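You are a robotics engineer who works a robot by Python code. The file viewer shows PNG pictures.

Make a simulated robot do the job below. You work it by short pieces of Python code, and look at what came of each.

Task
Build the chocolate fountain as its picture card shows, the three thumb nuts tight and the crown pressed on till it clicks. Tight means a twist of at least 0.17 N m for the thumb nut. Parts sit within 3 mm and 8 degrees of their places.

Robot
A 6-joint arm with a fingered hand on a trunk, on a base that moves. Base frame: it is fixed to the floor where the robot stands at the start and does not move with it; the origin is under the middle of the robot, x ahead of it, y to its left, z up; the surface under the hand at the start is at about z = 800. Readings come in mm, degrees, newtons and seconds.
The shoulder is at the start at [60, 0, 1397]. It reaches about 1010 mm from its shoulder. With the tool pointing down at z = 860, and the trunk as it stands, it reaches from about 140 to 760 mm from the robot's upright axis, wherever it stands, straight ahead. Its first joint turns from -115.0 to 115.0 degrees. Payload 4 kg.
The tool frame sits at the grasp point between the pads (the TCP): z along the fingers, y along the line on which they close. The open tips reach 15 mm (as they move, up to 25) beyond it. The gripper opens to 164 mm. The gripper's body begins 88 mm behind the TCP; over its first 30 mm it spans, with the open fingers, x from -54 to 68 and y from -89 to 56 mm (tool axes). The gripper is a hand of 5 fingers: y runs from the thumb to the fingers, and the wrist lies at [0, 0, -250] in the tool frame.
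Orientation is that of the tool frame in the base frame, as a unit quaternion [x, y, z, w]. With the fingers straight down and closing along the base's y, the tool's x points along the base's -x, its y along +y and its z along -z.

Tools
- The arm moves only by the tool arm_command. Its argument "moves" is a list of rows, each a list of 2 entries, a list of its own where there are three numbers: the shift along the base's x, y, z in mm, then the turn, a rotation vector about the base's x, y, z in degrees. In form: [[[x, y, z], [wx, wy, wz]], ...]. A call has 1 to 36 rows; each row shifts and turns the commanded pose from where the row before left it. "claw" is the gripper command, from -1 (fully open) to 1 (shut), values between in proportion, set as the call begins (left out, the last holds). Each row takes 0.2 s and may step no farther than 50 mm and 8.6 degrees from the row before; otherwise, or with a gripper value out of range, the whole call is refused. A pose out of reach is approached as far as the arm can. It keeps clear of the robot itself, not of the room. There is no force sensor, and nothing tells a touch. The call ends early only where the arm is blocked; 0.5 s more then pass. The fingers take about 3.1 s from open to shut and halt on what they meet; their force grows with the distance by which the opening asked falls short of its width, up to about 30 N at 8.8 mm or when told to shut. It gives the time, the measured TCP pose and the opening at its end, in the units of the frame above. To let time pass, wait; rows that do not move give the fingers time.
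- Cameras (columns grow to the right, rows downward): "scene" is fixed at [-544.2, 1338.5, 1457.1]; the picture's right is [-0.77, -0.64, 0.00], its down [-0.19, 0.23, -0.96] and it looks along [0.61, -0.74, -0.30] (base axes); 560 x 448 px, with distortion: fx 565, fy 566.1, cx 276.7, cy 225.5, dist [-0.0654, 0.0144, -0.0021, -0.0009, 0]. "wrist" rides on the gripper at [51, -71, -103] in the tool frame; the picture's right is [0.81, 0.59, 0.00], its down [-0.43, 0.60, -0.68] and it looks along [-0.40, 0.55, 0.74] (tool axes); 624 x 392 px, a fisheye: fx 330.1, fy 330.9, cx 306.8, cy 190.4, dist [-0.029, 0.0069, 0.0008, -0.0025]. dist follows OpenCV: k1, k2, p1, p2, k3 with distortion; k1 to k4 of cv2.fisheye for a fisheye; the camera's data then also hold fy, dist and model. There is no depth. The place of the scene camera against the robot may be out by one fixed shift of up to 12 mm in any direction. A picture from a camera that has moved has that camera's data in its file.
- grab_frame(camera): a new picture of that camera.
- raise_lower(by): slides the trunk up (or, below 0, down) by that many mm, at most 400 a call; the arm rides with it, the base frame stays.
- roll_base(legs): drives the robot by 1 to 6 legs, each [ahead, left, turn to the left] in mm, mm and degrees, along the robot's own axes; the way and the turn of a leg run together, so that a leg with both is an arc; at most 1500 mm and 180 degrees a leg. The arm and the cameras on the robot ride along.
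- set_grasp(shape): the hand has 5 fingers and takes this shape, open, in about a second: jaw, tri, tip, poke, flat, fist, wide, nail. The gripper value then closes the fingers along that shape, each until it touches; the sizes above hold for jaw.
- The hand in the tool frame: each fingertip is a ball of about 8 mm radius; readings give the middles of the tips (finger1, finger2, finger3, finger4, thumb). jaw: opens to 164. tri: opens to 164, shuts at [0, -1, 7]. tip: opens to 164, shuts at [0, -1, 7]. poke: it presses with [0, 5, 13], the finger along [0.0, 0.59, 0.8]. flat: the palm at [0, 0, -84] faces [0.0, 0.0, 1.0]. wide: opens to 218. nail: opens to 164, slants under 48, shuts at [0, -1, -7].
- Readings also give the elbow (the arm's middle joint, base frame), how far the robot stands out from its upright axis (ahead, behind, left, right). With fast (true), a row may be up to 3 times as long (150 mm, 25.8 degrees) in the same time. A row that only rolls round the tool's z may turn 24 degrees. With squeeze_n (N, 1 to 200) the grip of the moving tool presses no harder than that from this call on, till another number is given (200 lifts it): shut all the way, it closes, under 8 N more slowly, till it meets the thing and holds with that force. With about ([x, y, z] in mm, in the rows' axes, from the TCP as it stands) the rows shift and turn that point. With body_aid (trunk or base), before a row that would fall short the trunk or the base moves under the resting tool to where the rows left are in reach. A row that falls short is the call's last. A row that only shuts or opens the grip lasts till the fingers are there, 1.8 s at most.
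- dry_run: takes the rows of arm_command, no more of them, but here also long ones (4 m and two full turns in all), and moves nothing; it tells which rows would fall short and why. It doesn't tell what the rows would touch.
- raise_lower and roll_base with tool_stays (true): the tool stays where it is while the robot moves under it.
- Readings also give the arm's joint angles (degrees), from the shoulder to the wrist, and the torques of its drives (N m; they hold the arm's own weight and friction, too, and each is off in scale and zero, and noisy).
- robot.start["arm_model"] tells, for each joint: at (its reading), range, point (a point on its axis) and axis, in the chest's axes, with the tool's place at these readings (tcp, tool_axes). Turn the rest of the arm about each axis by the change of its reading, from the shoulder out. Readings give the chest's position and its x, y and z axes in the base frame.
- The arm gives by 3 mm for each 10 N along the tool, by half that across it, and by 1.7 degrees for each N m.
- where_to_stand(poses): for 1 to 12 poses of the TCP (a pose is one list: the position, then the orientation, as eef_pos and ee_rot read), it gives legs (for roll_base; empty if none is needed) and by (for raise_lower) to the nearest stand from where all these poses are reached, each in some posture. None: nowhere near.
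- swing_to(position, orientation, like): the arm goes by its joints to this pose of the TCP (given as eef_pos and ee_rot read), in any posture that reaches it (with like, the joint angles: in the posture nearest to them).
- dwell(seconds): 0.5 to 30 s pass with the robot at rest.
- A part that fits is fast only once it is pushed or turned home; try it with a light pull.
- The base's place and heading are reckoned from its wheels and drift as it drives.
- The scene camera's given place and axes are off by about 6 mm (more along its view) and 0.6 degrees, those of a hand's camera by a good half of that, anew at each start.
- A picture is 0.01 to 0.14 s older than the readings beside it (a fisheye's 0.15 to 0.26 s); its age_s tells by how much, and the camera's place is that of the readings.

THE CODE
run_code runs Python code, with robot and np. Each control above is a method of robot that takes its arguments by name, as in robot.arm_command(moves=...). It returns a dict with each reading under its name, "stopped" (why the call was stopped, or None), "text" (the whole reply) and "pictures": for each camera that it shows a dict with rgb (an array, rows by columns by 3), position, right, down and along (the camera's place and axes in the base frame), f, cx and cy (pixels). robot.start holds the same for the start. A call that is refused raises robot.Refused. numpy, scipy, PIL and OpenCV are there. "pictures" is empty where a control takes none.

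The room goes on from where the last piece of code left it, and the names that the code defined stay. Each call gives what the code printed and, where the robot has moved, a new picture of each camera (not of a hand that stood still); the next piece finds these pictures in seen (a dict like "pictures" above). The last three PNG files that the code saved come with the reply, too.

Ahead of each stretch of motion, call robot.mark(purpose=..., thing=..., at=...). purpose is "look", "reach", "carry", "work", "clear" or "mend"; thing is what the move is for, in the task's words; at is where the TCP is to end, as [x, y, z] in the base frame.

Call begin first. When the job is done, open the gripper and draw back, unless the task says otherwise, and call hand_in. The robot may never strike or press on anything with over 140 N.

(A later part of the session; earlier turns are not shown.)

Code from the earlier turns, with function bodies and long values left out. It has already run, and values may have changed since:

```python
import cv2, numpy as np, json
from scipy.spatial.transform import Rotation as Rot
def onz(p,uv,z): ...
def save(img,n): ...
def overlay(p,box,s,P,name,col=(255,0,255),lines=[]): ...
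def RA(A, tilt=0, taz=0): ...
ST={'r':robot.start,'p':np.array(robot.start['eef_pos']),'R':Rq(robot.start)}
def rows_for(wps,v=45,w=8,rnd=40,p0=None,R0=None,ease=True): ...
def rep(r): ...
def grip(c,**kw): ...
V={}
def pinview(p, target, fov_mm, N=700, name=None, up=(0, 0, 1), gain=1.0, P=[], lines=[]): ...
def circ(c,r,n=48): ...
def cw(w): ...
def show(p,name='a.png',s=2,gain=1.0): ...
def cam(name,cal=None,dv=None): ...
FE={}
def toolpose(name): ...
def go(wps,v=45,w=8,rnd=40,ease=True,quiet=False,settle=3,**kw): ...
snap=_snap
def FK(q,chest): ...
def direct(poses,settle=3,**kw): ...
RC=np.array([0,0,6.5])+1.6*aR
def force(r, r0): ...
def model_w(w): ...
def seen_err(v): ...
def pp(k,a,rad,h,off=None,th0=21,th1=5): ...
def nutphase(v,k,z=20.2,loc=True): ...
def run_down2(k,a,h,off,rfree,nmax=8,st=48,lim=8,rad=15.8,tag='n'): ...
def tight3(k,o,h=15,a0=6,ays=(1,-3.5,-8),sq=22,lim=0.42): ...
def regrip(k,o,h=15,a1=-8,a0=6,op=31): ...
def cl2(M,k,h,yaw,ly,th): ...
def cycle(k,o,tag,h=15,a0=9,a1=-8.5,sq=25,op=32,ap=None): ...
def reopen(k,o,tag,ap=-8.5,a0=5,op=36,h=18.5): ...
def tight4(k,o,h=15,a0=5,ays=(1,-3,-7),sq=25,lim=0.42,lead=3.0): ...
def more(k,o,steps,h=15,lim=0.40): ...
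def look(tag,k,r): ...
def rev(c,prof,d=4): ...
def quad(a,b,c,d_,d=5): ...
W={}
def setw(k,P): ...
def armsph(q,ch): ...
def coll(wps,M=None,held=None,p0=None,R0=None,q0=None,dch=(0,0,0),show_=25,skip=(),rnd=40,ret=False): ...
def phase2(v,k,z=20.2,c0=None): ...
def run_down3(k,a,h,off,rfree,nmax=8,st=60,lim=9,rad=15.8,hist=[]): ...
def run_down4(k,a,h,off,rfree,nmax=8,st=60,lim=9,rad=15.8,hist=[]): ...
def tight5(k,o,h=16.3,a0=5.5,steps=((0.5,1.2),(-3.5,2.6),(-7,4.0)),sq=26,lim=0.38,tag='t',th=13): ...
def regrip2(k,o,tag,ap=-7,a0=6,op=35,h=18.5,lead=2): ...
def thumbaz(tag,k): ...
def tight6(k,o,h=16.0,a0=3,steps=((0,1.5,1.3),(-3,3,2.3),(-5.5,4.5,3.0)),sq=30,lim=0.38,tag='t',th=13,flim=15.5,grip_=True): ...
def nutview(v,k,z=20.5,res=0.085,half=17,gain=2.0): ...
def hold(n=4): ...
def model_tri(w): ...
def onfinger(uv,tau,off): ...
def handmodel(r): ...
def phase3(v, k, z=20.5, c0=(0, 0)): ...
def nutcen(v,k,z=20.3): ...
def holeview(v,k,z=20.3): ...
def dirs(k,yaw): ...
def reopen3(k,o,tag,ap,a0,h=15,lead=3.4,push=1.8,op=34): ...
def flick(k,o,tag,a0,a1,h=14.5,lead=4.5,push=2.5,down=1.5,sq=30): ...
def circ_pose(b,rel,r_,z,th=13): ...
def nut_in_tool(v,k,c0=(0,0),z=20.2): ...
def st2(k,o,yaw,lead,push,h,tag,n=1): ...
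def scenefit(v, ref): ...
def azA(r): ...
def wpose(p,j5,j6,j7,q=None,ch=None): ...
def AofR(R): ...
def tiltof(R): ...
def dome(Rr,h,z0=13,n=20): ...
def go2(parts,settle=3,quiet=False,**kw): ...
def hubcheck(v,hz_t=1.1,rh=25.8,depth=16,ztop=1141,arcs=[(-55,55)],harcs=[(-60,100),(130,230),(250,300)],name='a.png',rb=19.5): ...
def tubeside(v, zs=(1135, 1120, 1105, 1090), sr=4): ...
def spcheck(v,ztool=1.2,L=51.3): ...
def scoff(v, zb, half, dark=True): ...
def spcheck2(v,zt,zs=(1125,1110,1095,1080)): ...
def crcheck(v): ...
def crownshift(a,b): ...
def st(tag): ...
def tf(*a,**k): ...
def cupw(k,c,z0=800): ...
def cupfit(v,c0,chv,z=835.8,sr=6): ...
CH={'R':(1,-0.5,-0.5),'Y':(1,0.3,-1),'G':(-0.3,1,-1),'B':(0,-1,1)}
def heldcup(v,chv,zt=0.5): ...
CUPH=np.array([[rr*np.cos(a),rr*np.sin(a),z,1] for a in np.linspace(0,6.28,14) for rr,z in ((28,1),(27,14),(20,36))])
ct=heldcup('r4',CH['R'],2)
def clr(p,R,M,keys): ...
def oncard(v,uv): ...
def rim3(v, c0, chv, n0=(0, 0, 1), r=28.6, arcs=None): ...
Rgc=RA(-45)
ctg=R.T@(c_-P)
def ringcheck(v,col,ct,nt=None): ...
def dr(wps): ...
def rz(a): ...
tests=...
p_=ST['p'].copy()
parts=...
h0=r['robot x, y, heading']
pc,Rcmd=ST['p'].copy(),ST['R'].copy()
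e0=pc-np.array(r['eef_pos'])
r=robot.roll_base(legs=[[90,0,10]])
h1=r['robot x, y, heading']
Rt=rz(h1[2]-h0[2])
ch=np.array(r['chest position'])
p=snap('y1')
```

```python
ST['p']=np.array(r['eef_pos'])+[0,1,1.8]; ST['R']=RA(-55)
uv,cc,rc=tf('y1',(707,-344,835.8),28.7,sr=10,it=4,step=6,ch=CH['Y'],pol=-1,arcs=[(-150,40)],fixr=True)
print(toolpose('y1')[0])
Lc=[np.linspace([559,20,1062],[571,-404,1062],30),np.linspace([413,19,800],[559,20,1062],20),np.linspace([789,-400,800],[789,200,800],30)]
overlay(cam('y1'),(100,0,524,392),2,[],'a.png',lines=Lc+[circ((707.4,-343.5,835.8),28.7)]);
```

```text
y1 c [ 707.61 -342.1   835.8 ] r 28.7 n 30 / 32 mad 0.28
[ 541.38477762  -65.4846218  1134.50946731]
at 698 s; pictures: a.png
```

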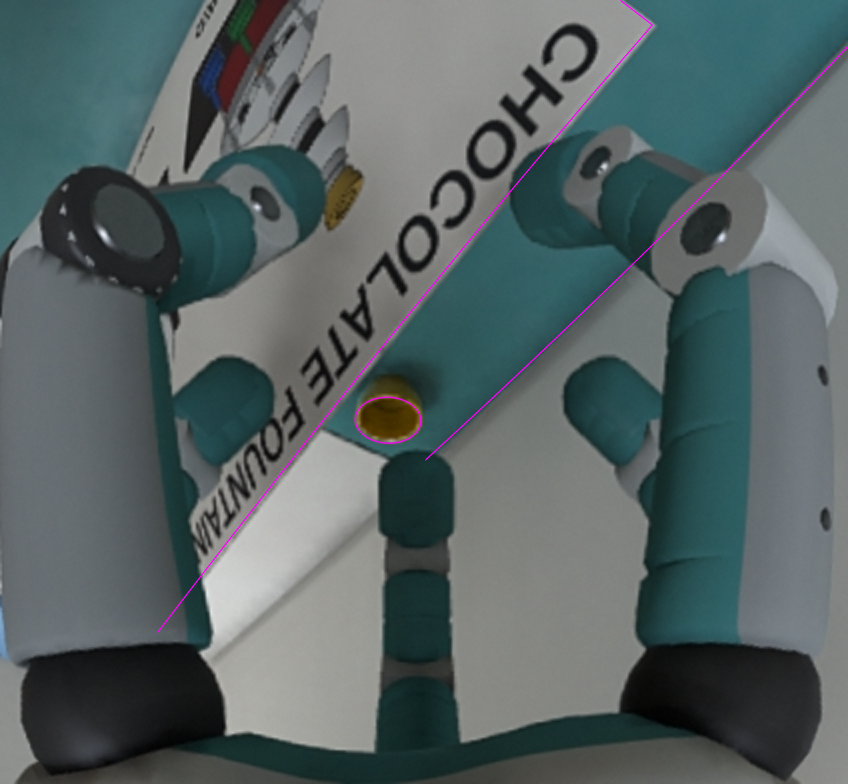

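```python
FK0=FK if 'FK0' not in globals() else FK0
CHR=rz(10.02)
def FK(q,chest):
    p,R,pts,axs=FK0(q,np.zeros(3)); return CHR@p+chest,CHR@R,[CHR@a+chest for a in pts],[CHR@a for a in axs]
print(np.round(FK(np.array(ST['r']['joint angles']),ch)[0],1),ST['r']['eef_pos'])
Ry=RA(-36)
parts=[([(np.array([670,-260,1125.]),RA(-42)),(np.array([703,-338,1020.]),Ry),(np.array([706,-342,866.]),Ry)],46,7,40,True)]
q=coll(sum([a[0] for a in parts],[]),show_=55,M=model_w(72),rnd=30)
r=go2(parts,settle=3)
cc,rc,P,R=cupfit('y2',(707,-343),CH['Y'],sr=8); show(V['y2'],'b.png',2,1.3)
```

```text
[ 540.1  -66.8 1135.6] [541.8, -65.5, 1133.4]
end [ 43.  87.  50.  -0.  44. -33.] min [ 23.  22.  50.  -0.  31. -33.] max [ 43.  87. 127.  -0.  47.   6.] step 1.9 err 0.0
  cupY/hand 19 @[706, -342, 866]; wall/hand 21 @[706, -342, 866]; wall/arm 33 @[706, -342, 866]; card/hand 47 @[704, -339, 965]; table/hand 50 @[706, -342, 866]
t 702.4 pos [705.9, -345.3, 866.9] err [-0.1 -3.3  0.9] [0.2 0.1 0.1] grip 71.0 stop None
  J [43.3, 86.1, 0.0, 49.9, 0.3, 44.1, -33.5] T [0.35, -27.33, -0.52, -7.18, -0.09, 0.07, 0.02]
y2 c [ 706.22 -339.69  835.8 ] r 28.56 n 50 / 50 mad 0.1
ring [ 706.7 -345.3  858.6] cup-ring [ -0.44   5.62 -22.82] tool [ 4.6   0.9  29.34]
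at 702 s; pictures: scene, wrist, a.png, b.png
```

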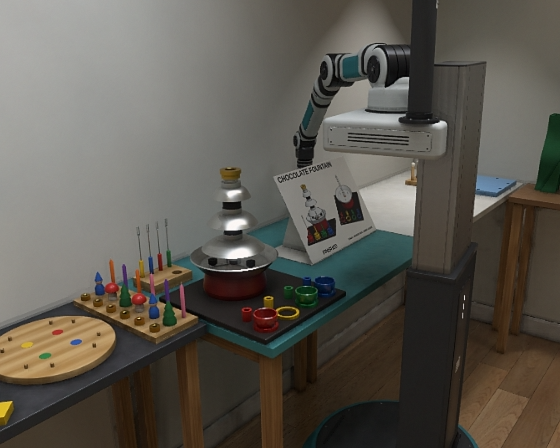

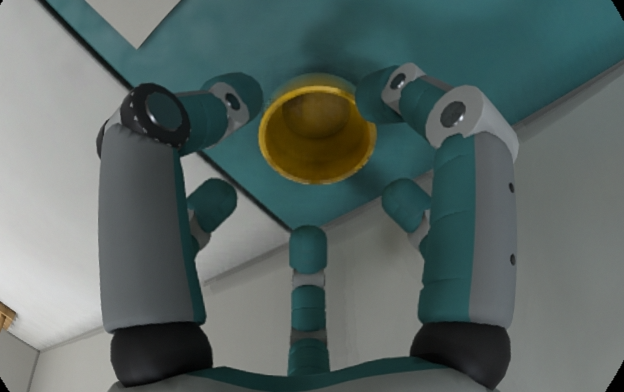

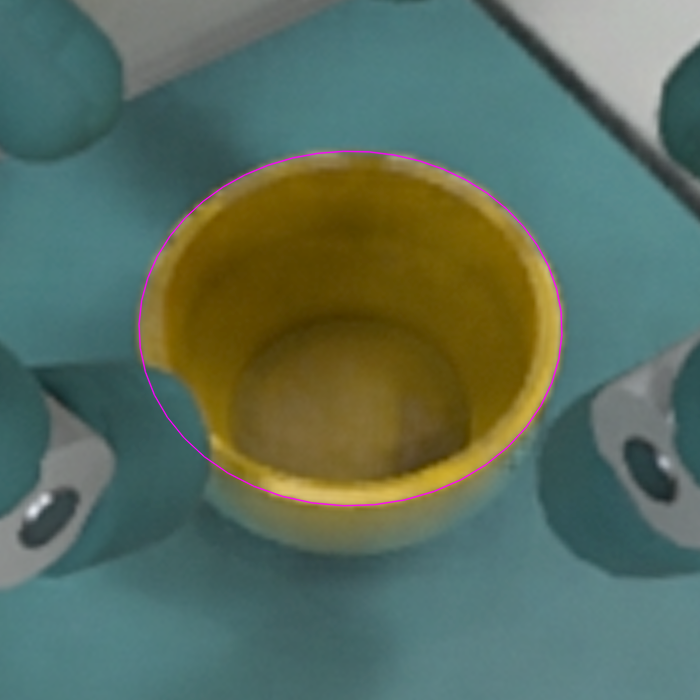

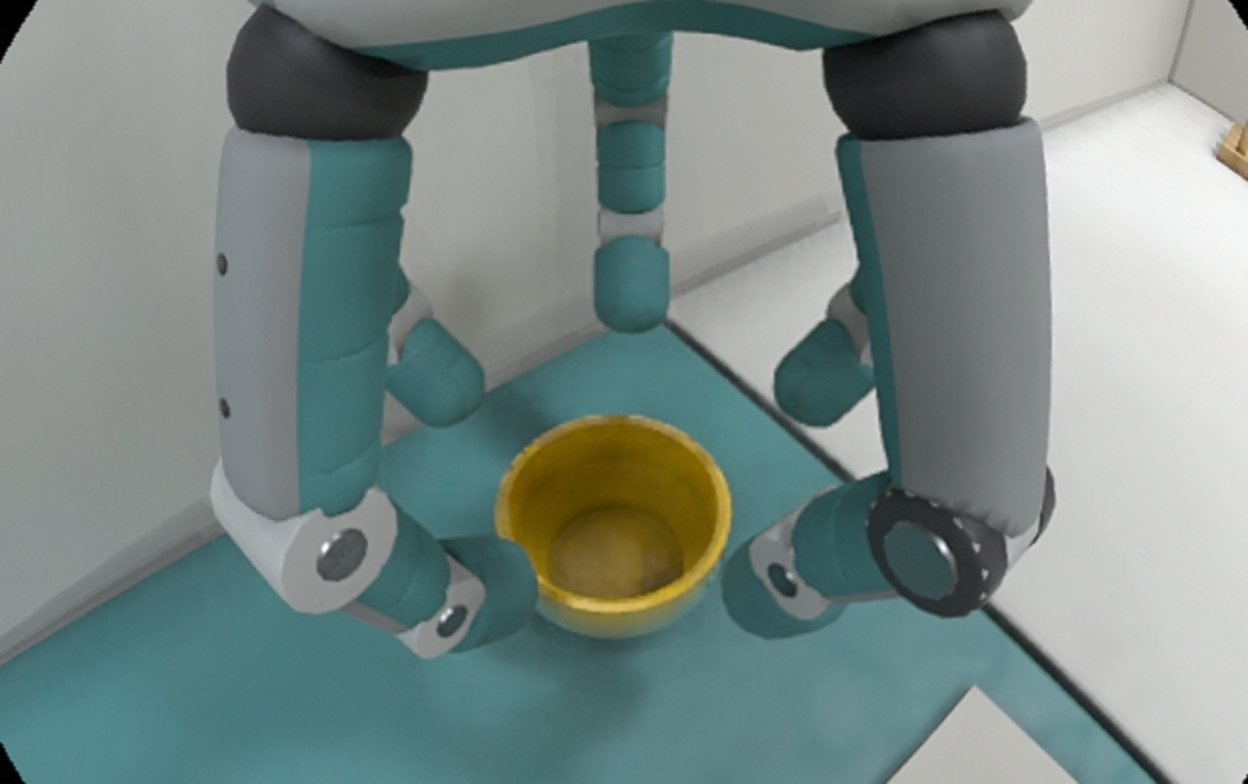

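```python
p_=ST['p'].copy()
r=go([(p_+[-2.2,4.0,-10],Ry),(p_+[-2.2,4.0,-28.2],Ry)],v=9,settle=1,rnd=4,quiet=True)
r=grip(1,squeeze_n=8)
p=snap('y3'); P,R=toolpose('y3'); c_,n_=rim3('y3',(706.2,-339.7,835.8),CH['Y']); cty=R.T@(c_-P); print(cty); show(p,'a.png',2,1.3)
W.pop('cupY',None)
p0=ST['p'].copy(); tg=np.r_[FE['ringY'][:2],831.5+36]-Ry@cty+[0,0,1.5]
parts=[([(p0+[0,0,6],Ry)],8,8,0,False),([(p0+[-2,1,60],Ry),(np.array([696,-330,1040.]),Ry),(np.array([665,-280,1150.]),Ry),(np.array([480,-20,1145.]),Ry),(np.array([375,130,985.]),Ry),(np.array([270,255,925.]),Ry),(tg+[2,-8,42],Ry),(tg+[0,0,14],Ry)],45,8,30,True),([(tg,Ry)],7,8,0,False)]
q=coll(sum([a[0] for a in parts],[]),held=CUPH,show_=45,rnd=20);
rows,_=rows_for(sum([a[0] for a in parts],[]),48,8,20); print(len(rows),robot.dry_run(moves=rows[:36])['text'][:300])
```

```text
t 705.1 pos [702.5, -337.8, 838.6] err [-1.3  0.2  0.8] [0.2 0.1 0.1] grip 51.0 stop None
  J [42.9, 90.2, 0.0, 46.5, 0.3, 43.4, -33.2] T [-0.3, -27.79, 0.24, -8.12, -0.08, 0.07, 0.09]
  tips [[31.8, -10.7, 6.9], [20.2, 28.1, 7.1], [-21.4, 27.7, 7.3], [-32.9, -11.2, 6.0], [-0.2, -32.5, 7.0]]
y3 rim [ 705.73 -339.13  835.23] tilt [0.1 0.5] n 75 mad 0.07
[-1.17220983  1.95579893  1.9358917 ]
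end [-65.  63. 120.  -2.  -2.  77.] min [-65.  13.  48.  -3. -11. -33.] max [ 43.  89. 148.   0.  49.  78.] step 2.2 err 0.0
  ringY/hand 9 @[240, 358, 871]; table/hand 11 @[704, -338, 848]; cupGp/hand 14 @[240, 358, 871]; cupRp/hand 15 @[240, 358, 871]; sockY/hand 25 @[240, 358, 871]; bowl/hand 26 @[286, 236, 934]; wall/hand 26 @[704, -338, 848]; ringR/hand 32 @[240, 358, 871]; ringG/hand 33 @[240, 358, 871]; wall/arm 36 @[704, -338, 848]; sockG/hand 40 @[261, 287, 921]; cupBp/hand 40 @[275, 251, 928]; card/hand 42 @[699, -334, 957]; bigT/hand 44 @[304, 215, 944]
27 would fall short: row 17, 18, 19, 20, 21, 22, 23 (row 17: joint 3 at its end (1 is at the shoulder); short by 32.0 mm and 0.0 degrees; another posture of the arm reaches the last pose; with body_aid the robot looks for a place from which the rows are in reach)
fingertips at the last pose, as now ben
at 705 s; pictures: scene, wrist, a.png
```

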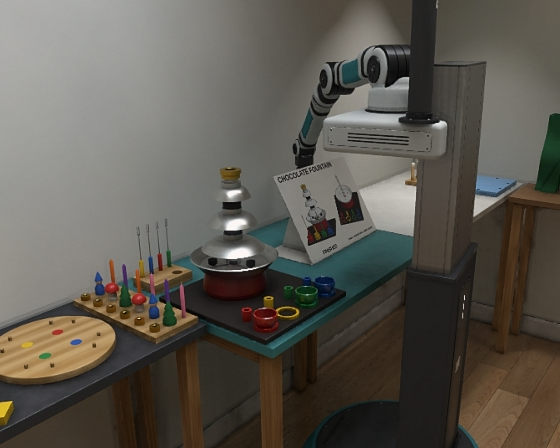

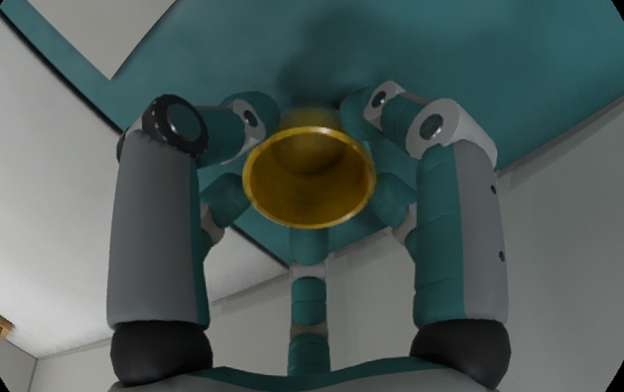

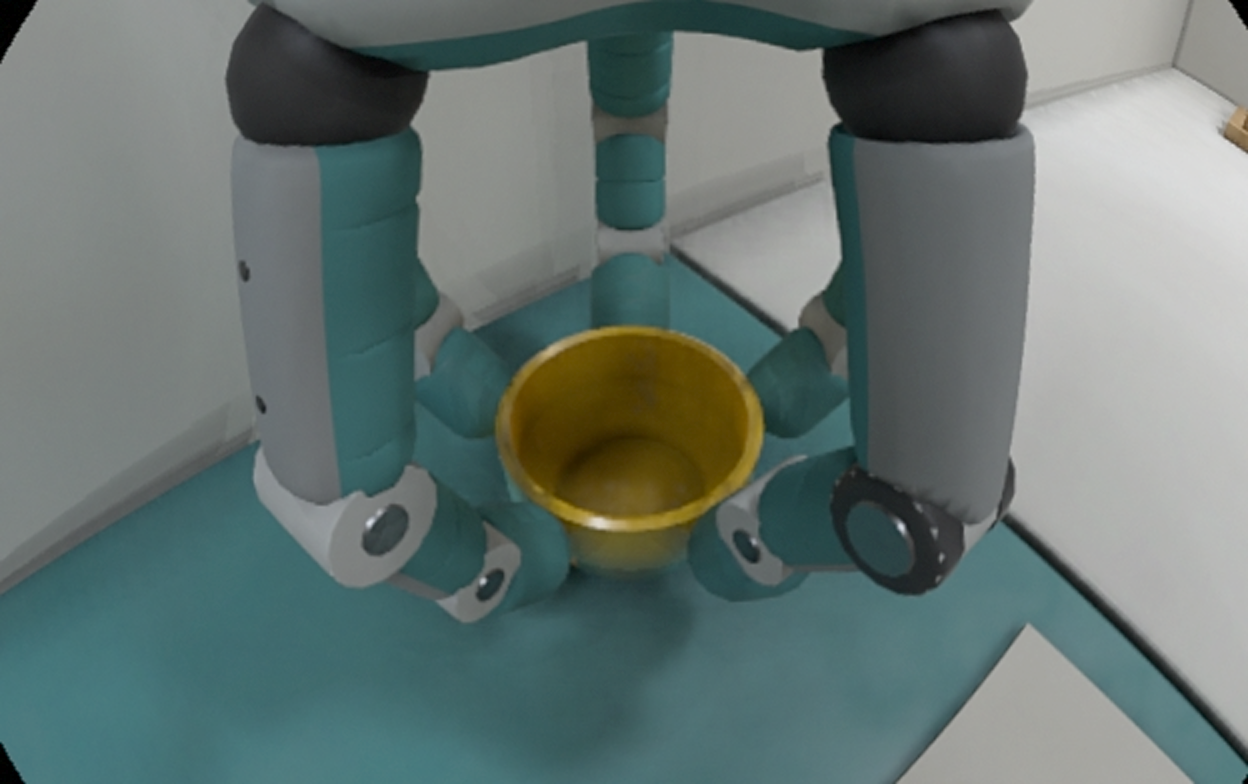

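```python
parts=[([(p0+[0,0,6],Ry)],8,8,0,False),([(p0+[-2,1,60],Ry),(np.array([696,-330,1040.]),Ry),(np.array([665,-280,1150.]),Ry),(np.array([520,70,1145.]),Ry),(np.array([440,105,1000.]),Ry),(np.array([372,125,930.]),Ry),(np.array([305,190,915.]),Ry),(np.array([255,275,912.]),Ry),(tg+[1,-6,40],Ry),(tg+[0,0,14],Ry)],45,8,25,True),([(tg,Ry)],7,8,0,False)]
q=coll(sum([a[0] for a in parts],[]),held=CUPH,show_=45,rnd=20);
def dry2(parts):
    rows=[];p0_,R0__=ST['p'],ST['R']
    for wp,v,w,rnd,ease in parts:
        a,b=rows_for(wp,v,w,rnd,p0=p0_,R0=R0__,ease=ease); rows+=a; p0_,R0__=b[-1]
    print(len(rows),robot.dry_run(moves=rows[:36])['text'].split('fingertips')[0])
dry2(parts)
```

```text
end [-65.  63. 120.  -2.  -2.  77.] min [-65.  17.  48.  -4. -17. -33.] max [ 43.  89. 142.   0.  49.  79.] step 2.4 err 0.0
  ringY/hand 9 @[240, 358, 871]; table/hand 11 @[704, -338, 848]; cupGp/hand 14 @[240, 358, 871]; cupRp/hand 15 @[240, 358, 871]; bowl/hand 19 @[291, 214, 914]; cupBp/hand 23 @[281, 232, 914]; sockY/hand 25 @[240, 358, 871]; wall/hand 26 @[704, -338, 848]; sockB/hand 31 @[286, 223, 914]; sockG/hand 31 @[265, 257, 913]; ringR/hand 32 @[240, 358, 871]; ringG/hand 33 @[240, 358, 871]; wall/arm 36 @[704, -338, 848]; card/hand 42 @[699, -334, 957]; bigT/hand 44 @[291, 214, 914]
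33 every row is in reach
at 705 s; pictures: scene, wrist
```

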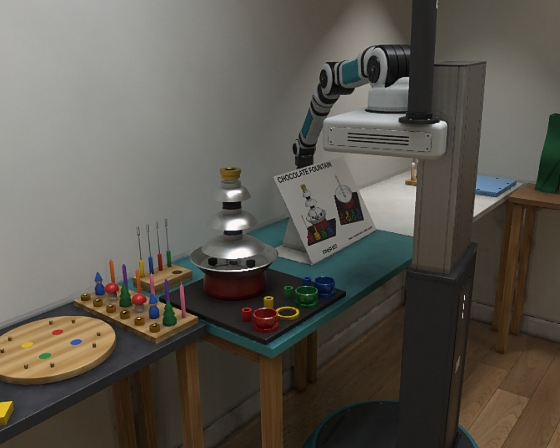

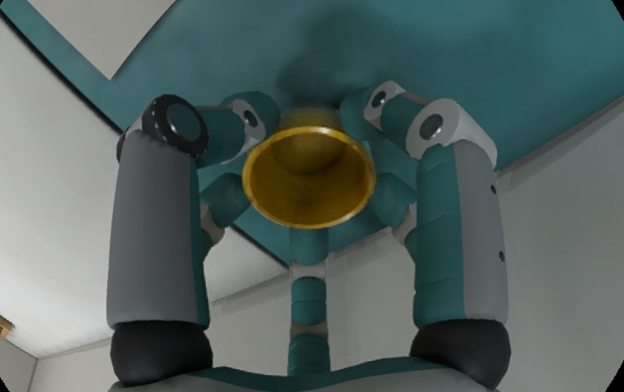

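```python
parts[1][0][6]=(np.array([301,187,915.]),Ry); parts[1][0][7]=(np.array([252,273,912.]),Ry)
dry2(parts)
robot.mark(purpose='carry',thing='yellow cup',at=np.round(tg-[0,0,13]).tolist())
r=go2(parts,settle=3)
d=ringcheck('y4','Y',cty); show(V['y4'],'a.png',2,1.4)
```

```text
33 every row is in reach

t 713.3 pos [239.2, 359.3, 871.0] err [-1.2  0.9  0.1] [0.2 0.  0.1] grip 52.2 stop None
  J [-65.2, 62.1, 0.0, 120.7, -1.0, -3.1, 76.2] T [0.33, -19.23, 0.08, -0.67, 0.06, 0.01, -0.05]
y4 rim [241.52 359.48 868.25] tilt [-1.   1.1] n 75 mad 0.12
y4 c [239.04 358.52 825.2 ] r 30.1 n 30 / 30 mad 0.13
y4 c [237.66 359.01 825.2 ] r 23.9 n 4 / 4 mad 0.05
foot [242.2 358.8 832.3] ring-foot [-3.12 -0.28 -7.07] [-4.51  0.21 -7.07] FE-foot [ 0.21 -1.57 -6.86]
at 713 s; pictures: scene, wrist, b.png, a.png
```

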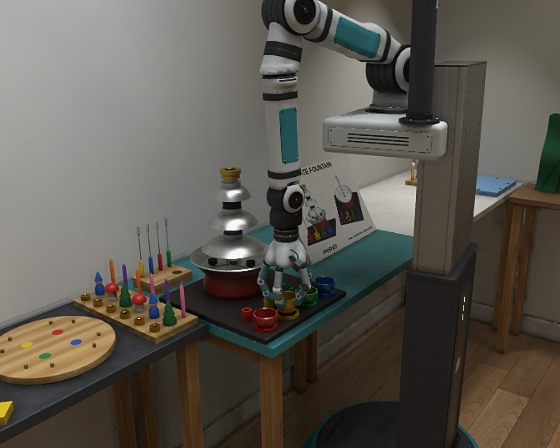

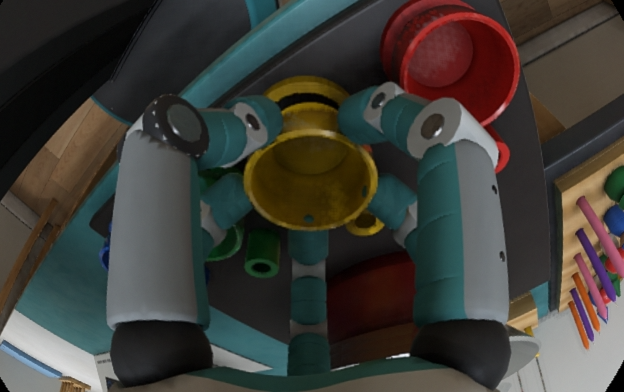

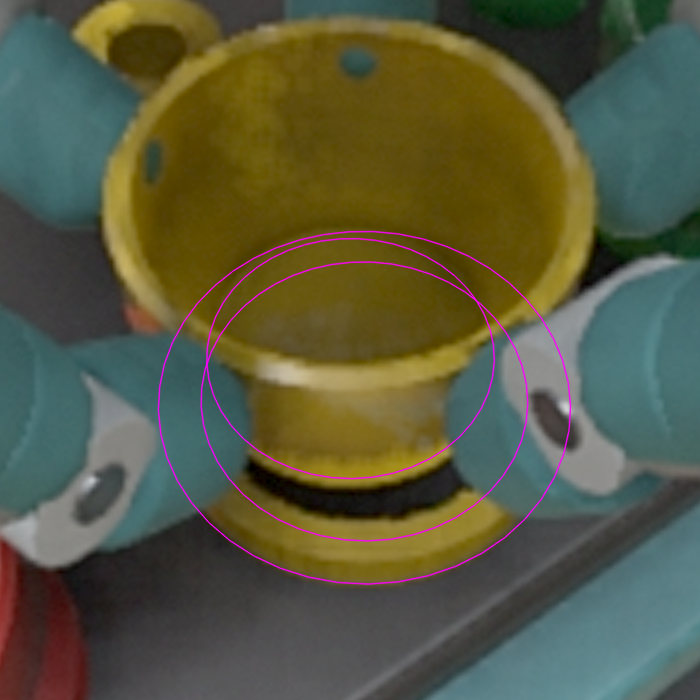

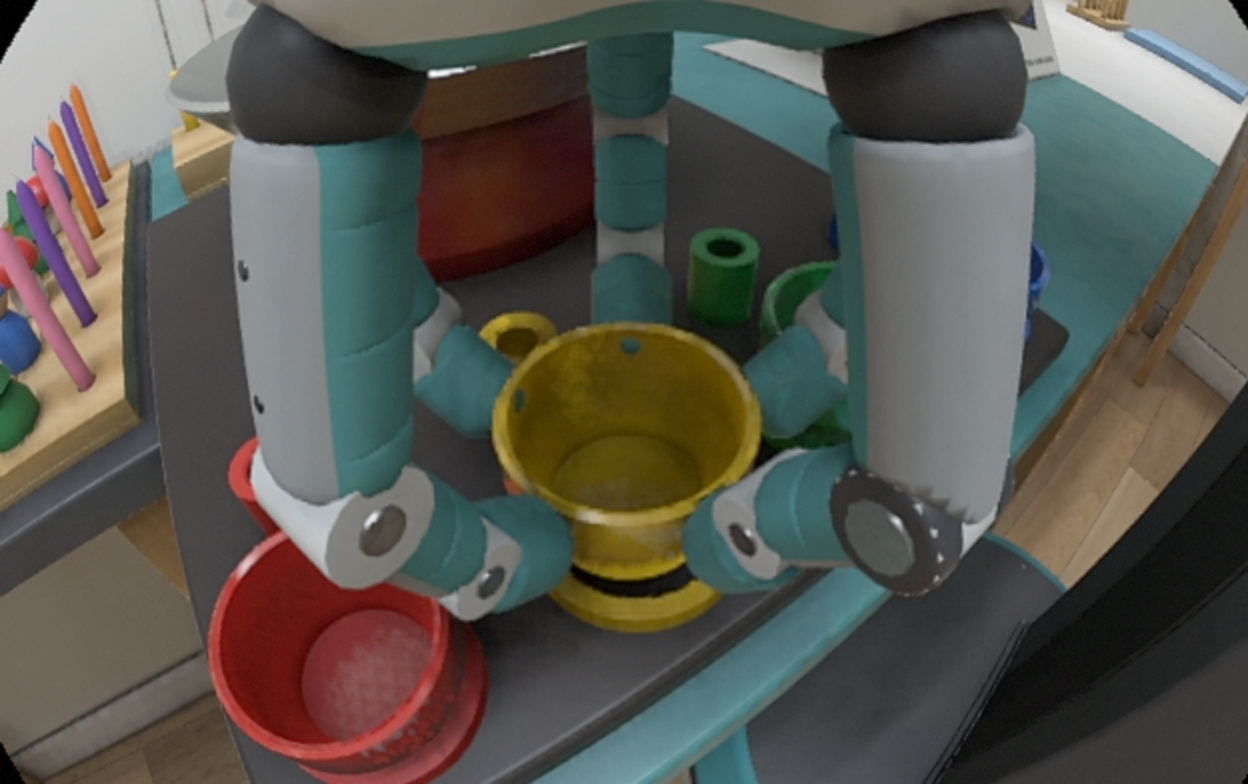

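```python
A=-36
uv,ci,ri=tf('y4',(242.3,356.3,825.2),23.9,sr=1.5,it=3,step=2,ch=(1,0,0),pol=1,arcs=[(A+150,A+210)],fixr=True)
uv,cb_,_=tf('y4',(242.3,356.3,818),30.1,sr=1.5,it=3,step=2,ch=(1,0,-1),pol=-1,arcs=[(A+145,A+215)],fixr=True)
uv,cf,_=tf('y4',(241,359.7,832.3),20.5,sr=1.5,it=3,step=2,ch=(1,0,0),pol=-1,arcs=[(A+150,A+210)],fixr=True)
uv,cs,_=tf('y4',FE['sockG'][:3],12,sr=3,it=3,step=5,ch=(0,1,-1),pol=-1,arcs=[(-130,50)],fixr=True); print(FE['sockG'])
for v,col,ar in(('r3','R',-27),('g3','G',-45)):
    P,R=toolpose(v); t=P+R@(ct if col=='R' else ctg); 
    uv,cf2,_=tf(v,t-[0,0,36],20.5,sr=2.5,it=3,step=2,ch=(1,0,0) if col=='R' else (0,1,0),pol=-1,arcs=[(ar+150,ar+210)],fixr=True); print(t)
P,R=toolpose('y4'); print(P+R@cty)
```

```text
y4 c [241.2  356.77 825.2 ] r 23.9 n 30 / 30 mad 0.23
y4 c [241.45 356.78 818.  ] r 30.1 n 35 / 35 mad 0.07
y4 c [241.23 359.61 832.3 ] r 20.5 n 30 / 30 mad 0.08
y4 c [299.83 276.27 845.7 ] r 12 n 36 / 36 mad 0.2
[303.02737413 275.17076704 845.70053404]
r3 c [243.74 440.07 830.89] r 20.5 n 30 / 30 mad 0.12
[244.65656326 439.48939032 866.88786401]
g3 c [242.83 277.3  830.87] r 20.5 n 30 / 30 mad 0.15
[242.55487173 276.81376244 866.86788907]
[241.10604552 359.02251318 867.58792645]
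at 713 s; pictures: none, as the robot has not moved
```

```python
r0=ST['r']; p_=ST['p'].copy(); o=np.array([0.1,-2.0,0])
r=direct([(p_+o+[0,0,-2],Ry),(p_+o+[0,0,-6],Ry),(p_+o+[0,0,-10],Ry),(p_+o+[0,0,-14.2],Ry)],settle=1); print(force(r,r0))
p=snap('y5'); P,R=toolpose('y5'); c5_=P+R@cty; print(c5_); c5b,_=rim3('y5',c5_,CH['Y']); A=AofR(R)
if max(c5_[2],c5b[2])<857:
    robot.mark(purpose='clear',thing='yellow cup',at=[240,357,905])
    r=direct([(ST['p'],Ry)],settle=1,claw=cw(67),quiet=True); print(r['grip_width'])
    p=snap('y6'); c6_,n6_=rim3('y6',c5_,CH['Y']); uv,cr,rr=tf('y6',np.r_[c6_[:2],818],30.1,sr=2.5,it=3,step=3,ch=(1,0,-1),pol=-1,arcs=[(A+148,A+212)],fixr=True)
    pinview(cam('y6'),c6_+[0,0,-25],100,700,'b.png',gain=1.4,lines=[circ(c6_,28.6),circ(cr,rr)]); show(p,'a.png',2,1.3)
cupw('cupYp',(242,357),818)
```

```text
t 714.5 pos [237.4, 356.6, 857.2] err [-3.1  0.2  0.5] [0.2 0.  0.2] grip 52.2 stop None
  J [-65.0, 64.6, 0.0, 119.4, -1.2, -4.2, 76.1] T [0.82, -19.49, -0.42, 1.18, -0.07, 0.29, -0.01]
[-0.1  1.6 -2.9]
[240.0173399  356.32422721 854.40682775]
y5 rim [240.38 356.74 855.26] tilt [-0.5  0.7] n 75 mad 0.1
67.1
y6 rim [239.53 355.9  854.55] tilt [-0.6  0.2] n 75 mad 0.07
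y6 c [240.06 355.55 818.  ] r 30.1 n 22 / 22 mad 0.06
at 716 s; pictures: scene, wrist, b.png, a.png
```

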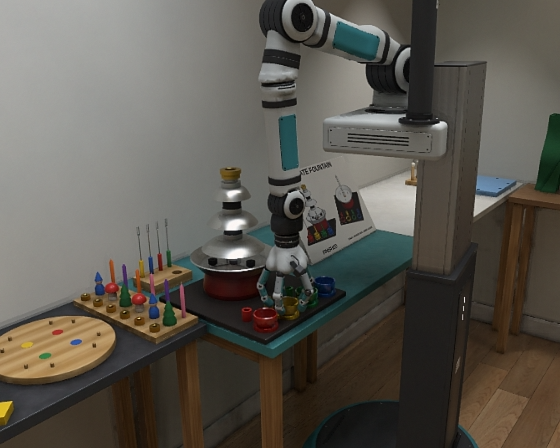

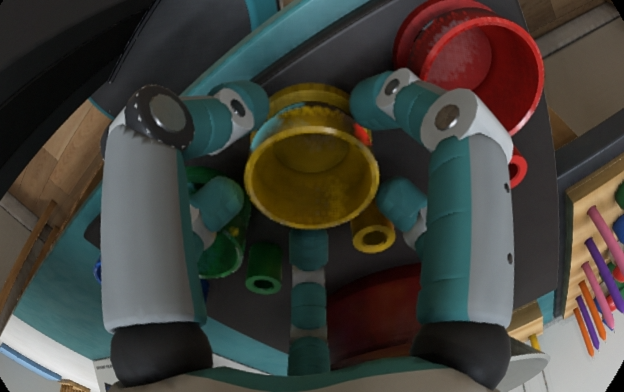

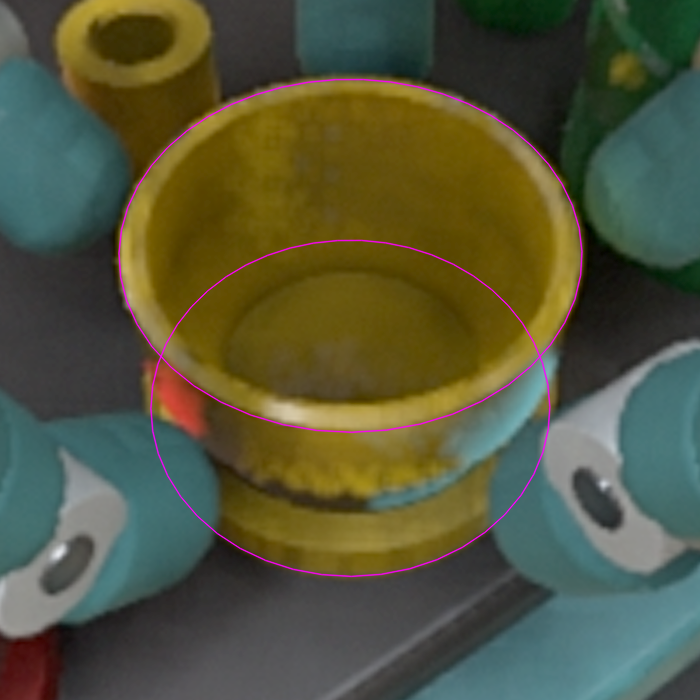

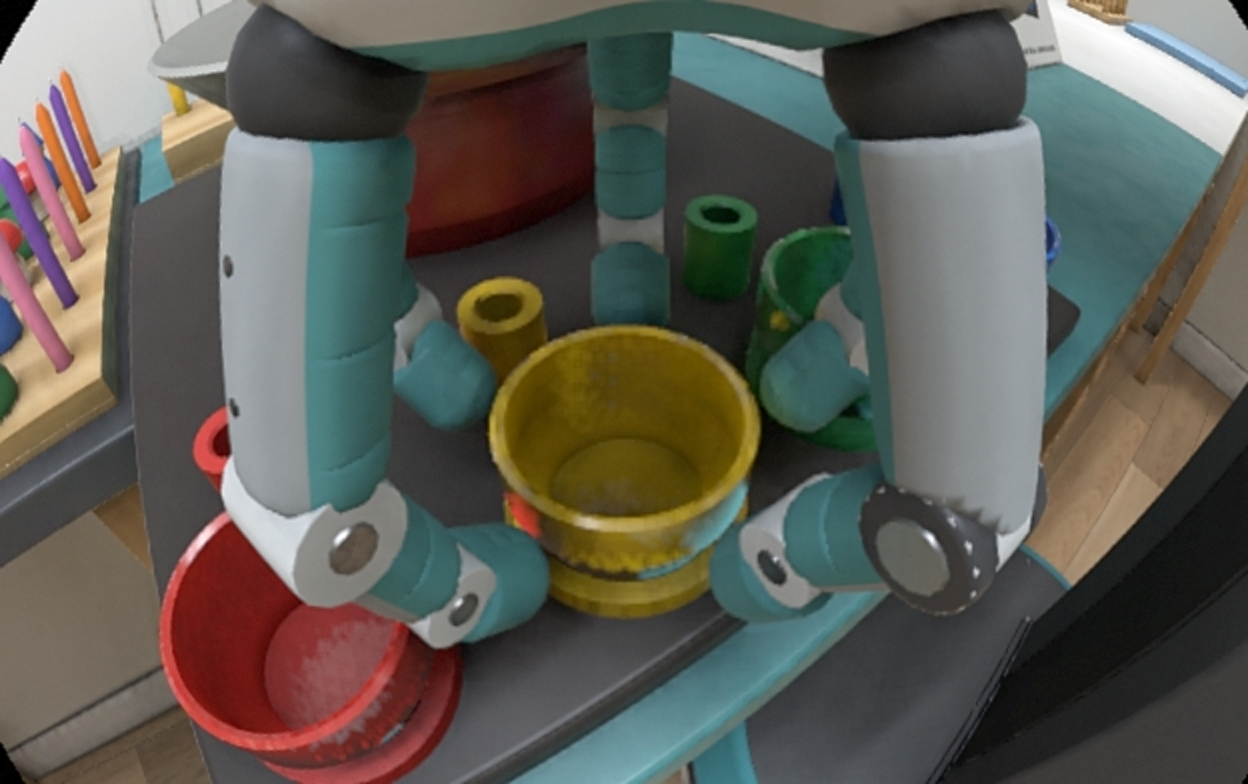

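```python
for k in ('fGtop','fGtip','fGbot','fRtop','fBtop','fYtop','fYbot'): print(k,np.round(FE[k],1))
FK_={'G':(706.4,339),'R':(705.9,373),'B':(706.4,407),'Y':(706,441.3)}
def fl(c): return [circ((c[0],c[1],878),5.5),circ((c[0],c[1],828),5.5),np.array([[c[0],c[1],878],[c[0],c[1],979]])]
a=pinview(cam('k1'),(706,339,900),190,760,None,gain=1.3,lines=sum([fl(c) for c in FK_.values()],[]))[0]
b=pinview(cam('v5'),(706,390,900),190,760,None,gain=1.1,lines=sum([fl(c) for c in FK_.values()],[]))[0]
save(np.hstack([a,b]),'a.png')
overlay(cam('s_r4'),(130,215,200,295),10,[[c[0],c[1],z] for c in FK_.values() for z in (828,878,979)],'b.png');
```

```text
fGtop [706.3 338.9 878.4]
fGtip [706.6 339.6 979.1]
fGbot [706.5 338.8 827. ]
fRtop [705.9 372.9 878.5]
fBtop [706.4 407.  878.4]
fYtop [706.  441.3 878.1]
fYbot [704.2 441.4 827.7]
at 716 s; pictures: a.png, b.png
```

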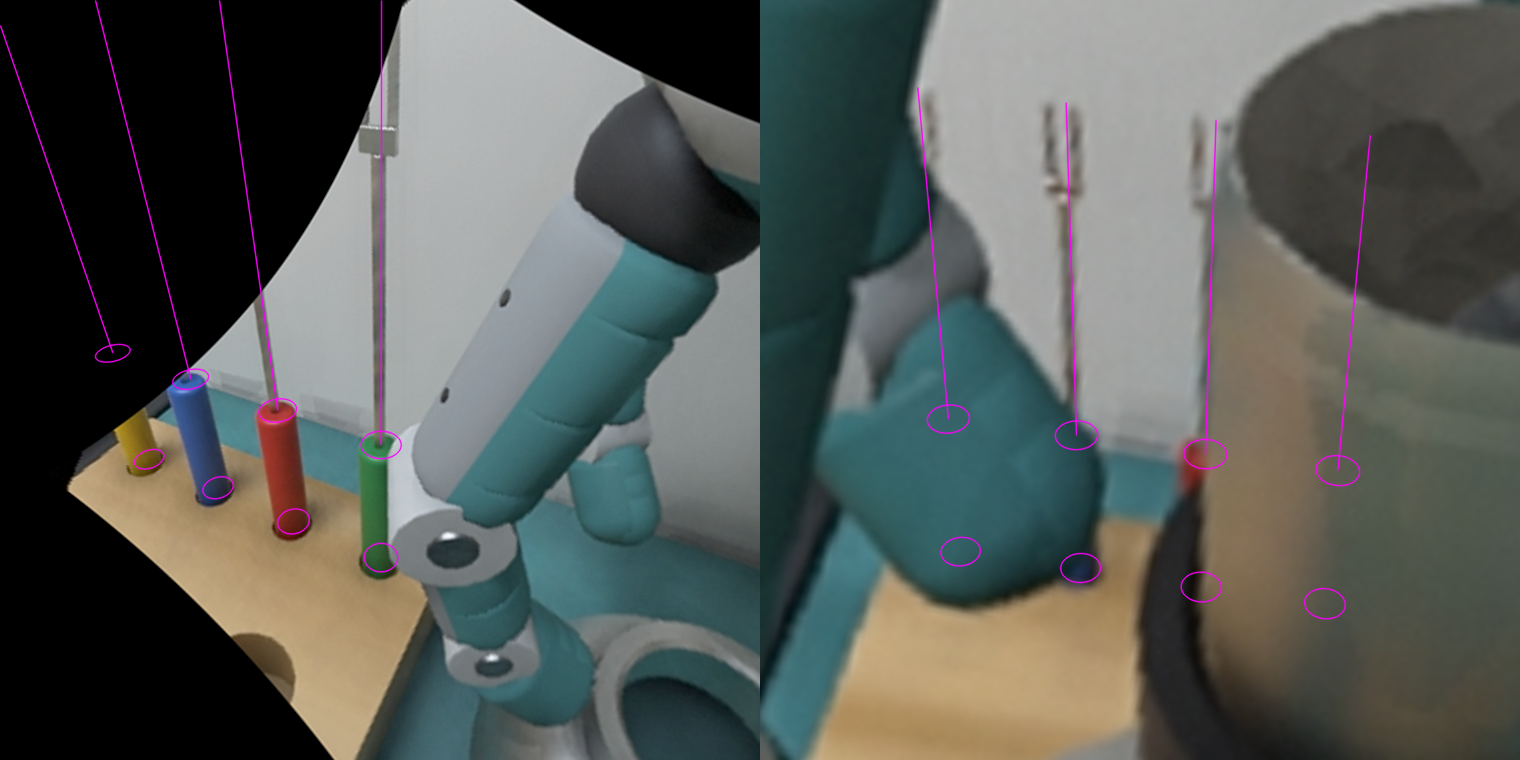

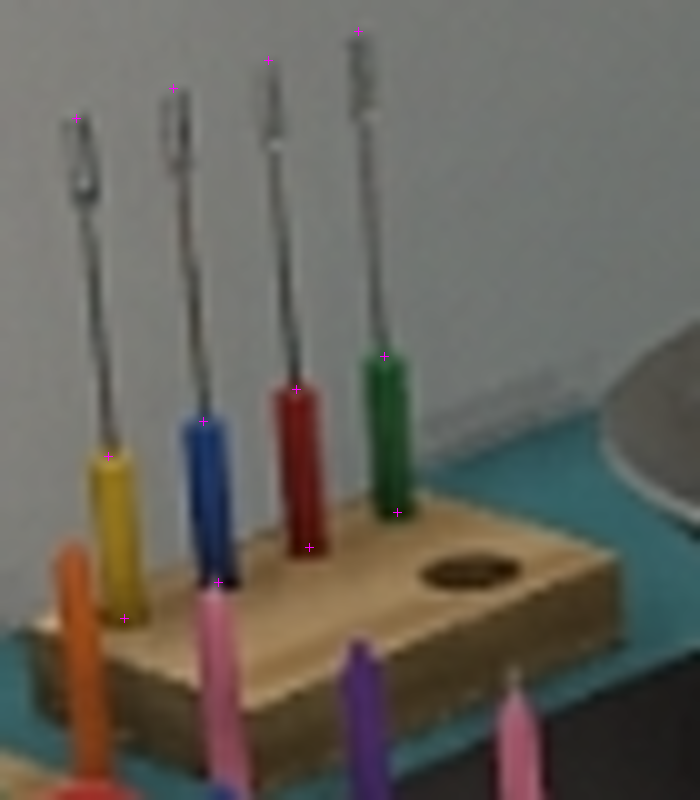

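```python
p_=ST['p'].copy(); Rf=RA(-19)
def forkp(col,R,z): return np.r_[FK_[col],z]-np.r_[(R@RC)[:2],0]
g_=forkp('G',Rf,0)
parts=[([(p_+[0,0,32],Ry)],20,8,0,False),([(np.array([250,400,930.]),Ry),(np.array([320,490,1000.]),RA(-30)),(np.array([470,520,1040.]),RA(-25)),(np.array([650,430,1035.]),Rf),(g_+[0,0,1022],Rf)],46,7,40,True),([(g_+[0,0,912],Rf)],22,8,0,True)]
q=coll(parts[0][0]+parts[1][0],show_=55,M=model_w(67),rnd=30)
q=coll(parts[2][0]+[(g_+[0,0,899],Rf)],show_=55,M=model_w(32),rnd=30,p0=g_+[0,0,1022],R0=Rf,q0=q)
dry2(parts)
```

```text
end [-20.  62.  73.   0.  45.  13.] min [-65.  49.  73.  -4.  -3.  13.] max [-20.  63. 122.   8.  46.  78.] step 11.9 err 0.0
  cupYp/hand 4 @[241, 356, 867]; cupGp/hand 5 @[241, 356, 867]; cupRp/hand 9 @[241, 356, 867]; wall/hand 14 @[705, 340, 1022]; sockY/hand 21 @[241, 356, 867]; ringY/hand 28 @[241, 356, 867]; ringG/hand 28 @[241, 356, 867]; ringR/hand 30 @[241, 356, 867]; forkR/hand 32 @[705, 340, 1022]; forkB/hand 32 @[690, 365, 1026]; forkG/hand 35 @[690, 365, 1026]; wall/arm 35 @[705, 340, 1022]; bowl/hand 35 @[241, 356, 867]; forkY/hand 37 @[669, 398, 1030]; sockG/hand 43 @[241, 356, 867]; sockR/hand 45 @[241, 356, 867]; table/hand 51 @[241, 356, 867]
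end [-20.  78.  62.   0.  40.  13.] min [-20.  63.  62.   0.  40.  13.] max [-20.  78.  73.   0.  44.  13.] step 1.4 err 0.0
  forkR/hand 5 @[705, 340, 975]; forkG/hand 10 @[705, 340, 965]; forkB/hand 12 @[705, 340, 899]; wall/hand 19 @[705, 340, 1003]; wall/arm 35 @[705, 340, 899]; forkY/hand 43 @[705, 340, 899]
24 every row is in reach
at 716 s; pictures: scene, wrist
```

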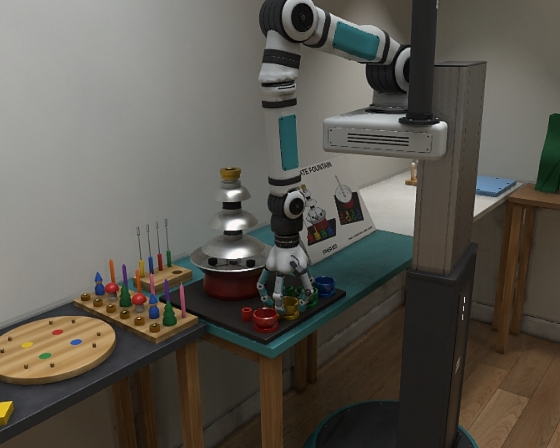

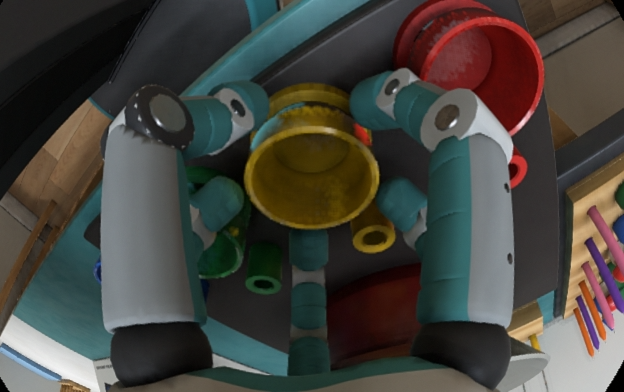

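```python
r=go2(parts[:1],settle=0,quiet=True)
robot.mark(purpose='reach',thing='green fork',at=[706,339,899])
r=go2([parts[1],([(g_+[0,0,1003],Rf)],10,8,0,False)],settle=3,claw=cw(30))
p=snap('f1'); show(p,'a.png',2,1.2); P,R=toolpose('f1'); print(P,P+R@RC,r['fingertips'])
pinview(cam('f1'),(706,360,915),170,800,'b.png',gain=1.2,lines=sum([fl(c) for c in FK_.values()],[]));
```

```text
t 721.3 pos [704.2, 341.2, 1002.0] err [-0.7  1.7 -1. ] [0.3 0.  0.2] grip 29.7 stop None
  J [-19.8, 63.1, 0.0, 73.6, 0.5, 43.0, 12.3] T [0.32, -26.79, 0.43, -7.97, -0.02, 0.13, 0.01]
[ 703.72786313  340.66217818 1002.29586379] [705.24380431 340.17367997 995.79407435] [[22.2, -6.9, 5.5], [13.0, 18.3, 6.3], [-13.9, 19.2, 6.3], [-21.6, -6.9, 7.1], [0.1, -22.7, 5.5]]
at 721 s; pictures: scene, wrist, a.png, b.png
```

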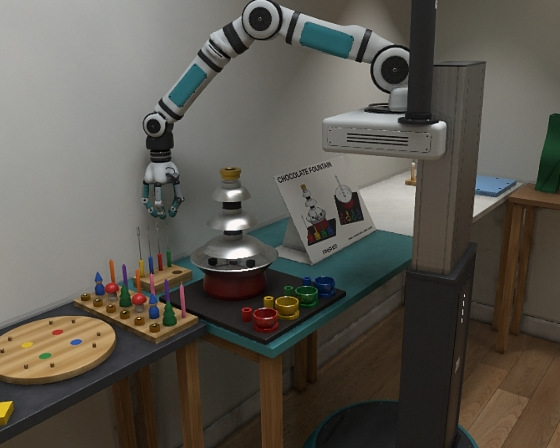

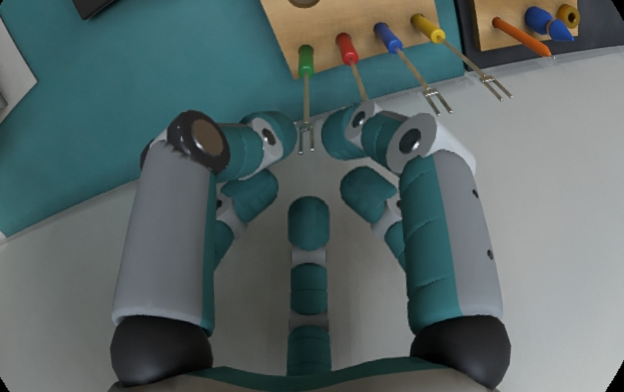

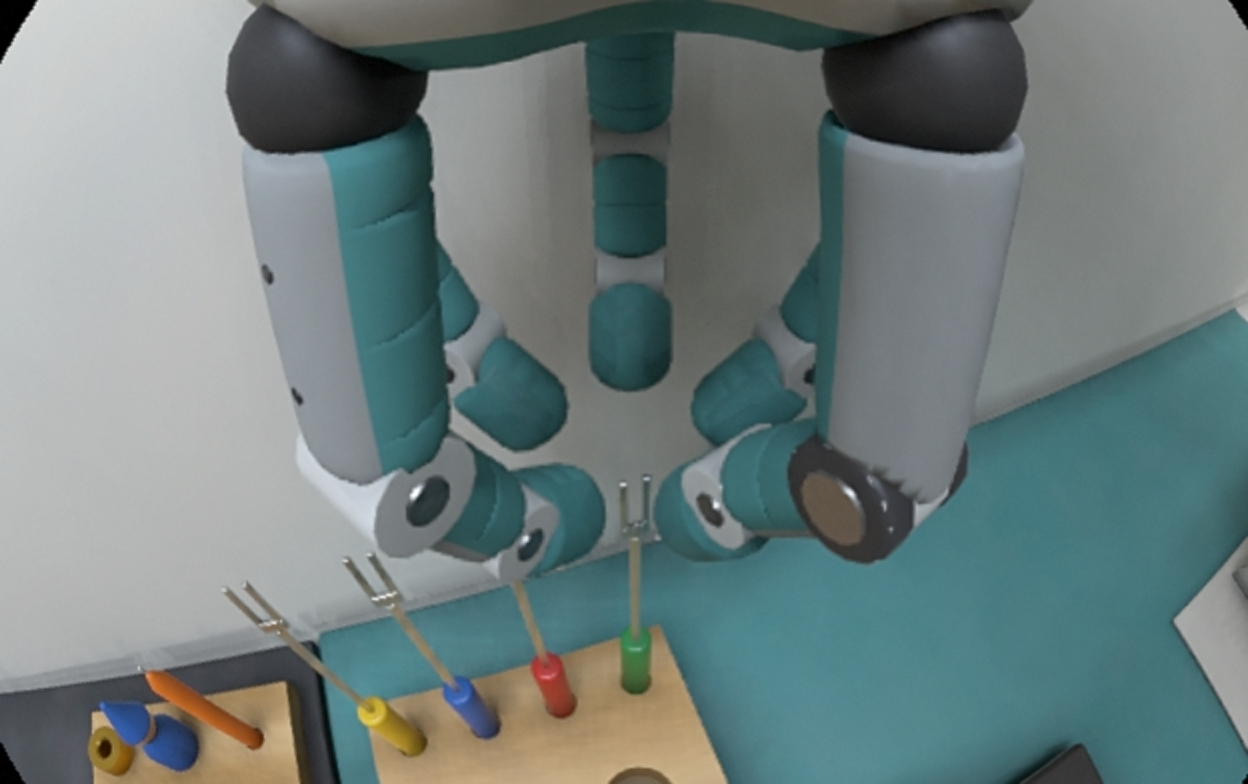

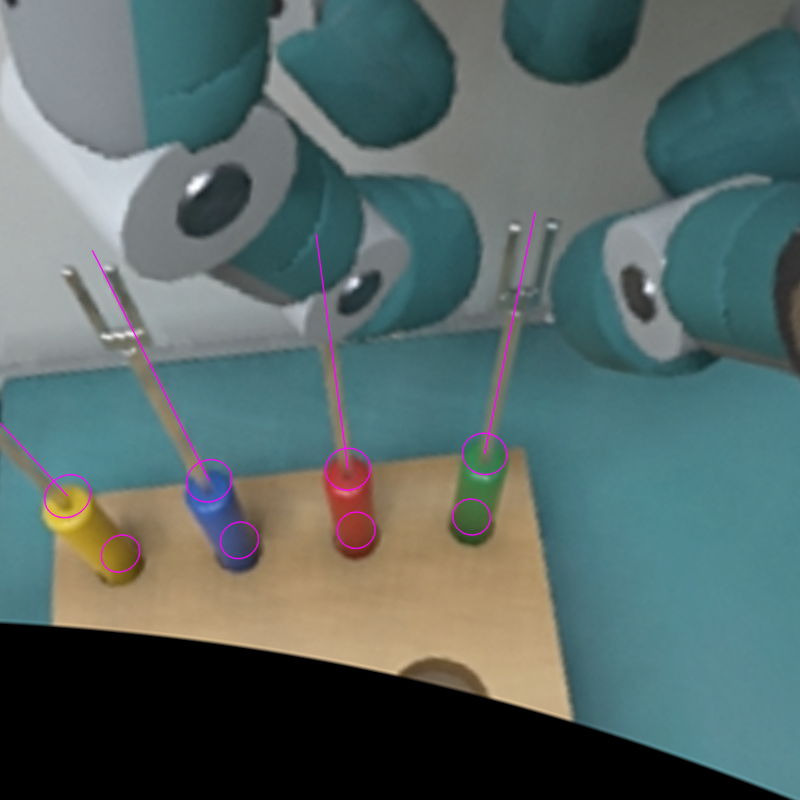

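```python
im,back=pinview(cam('f1'),(706,360,915),170,800,None)
def bp(v,uv,z): return np.round(onz(cam(v),np.array([uv]),z)[0],1)
print('G tip',bp('f1',back(534,223),979),'G top',bp('f1',back(484,461),878),'B tip',bp('f1',back(89,269),979),'B top',bp('f1',back(208,489),878),'R top',bp('f1',back(347,477),878),'Y top',bp('f1',back(67,503),878))
p_=ST['p'].copy()
r=go([(p_+[-1.6,-0.6,-14],Rf),(np.r_[p_[:2]+[-1.6,-0.6],905],Rf)],v=18,settle=2,rnd=5)
p=snap('f2'); show(p,'a.png',2,1.2); P,R=toolpose('f2'); print(P,P+R@RC)
im,back=pinview(cam('f2'),(704.3,339.5,885),110,800,'b.png',gain=1.2,lines=fl((P+R@RC)[:2]))
snap('s_f2','scene'); overlay(cam('s_f2'),(130,205,200,295),10,[],'c.png');
```

```text
G tip [704.3 339.4 979. ] G top [704.4 339.3 878. ] B tip [703.  407.3 979. ] B top [704.1 407.2 878. ] R top [703.7 373.3 878. ] Y top [704.1 441.2 878. ]
t 723.2 pos [699.5, 338.5, 902.9] err [-3.8 -0.4 -2.1] [0.3 0.  0.2] grip 29.7 stop None
  J [-19.9, 75.6, 0.0, 65.7, 0.5, 38.4, 12.3] T [-0.32, -27.24, -0.25, -6.66, -0.18, 0.07, 0.03]
[700.97766503 338.75352854 904.39576268] [702.48069329 338.27378753 897.8903243 ]
at 723 s; pictures: scene, wrist, a.png, b.png, c.png
```

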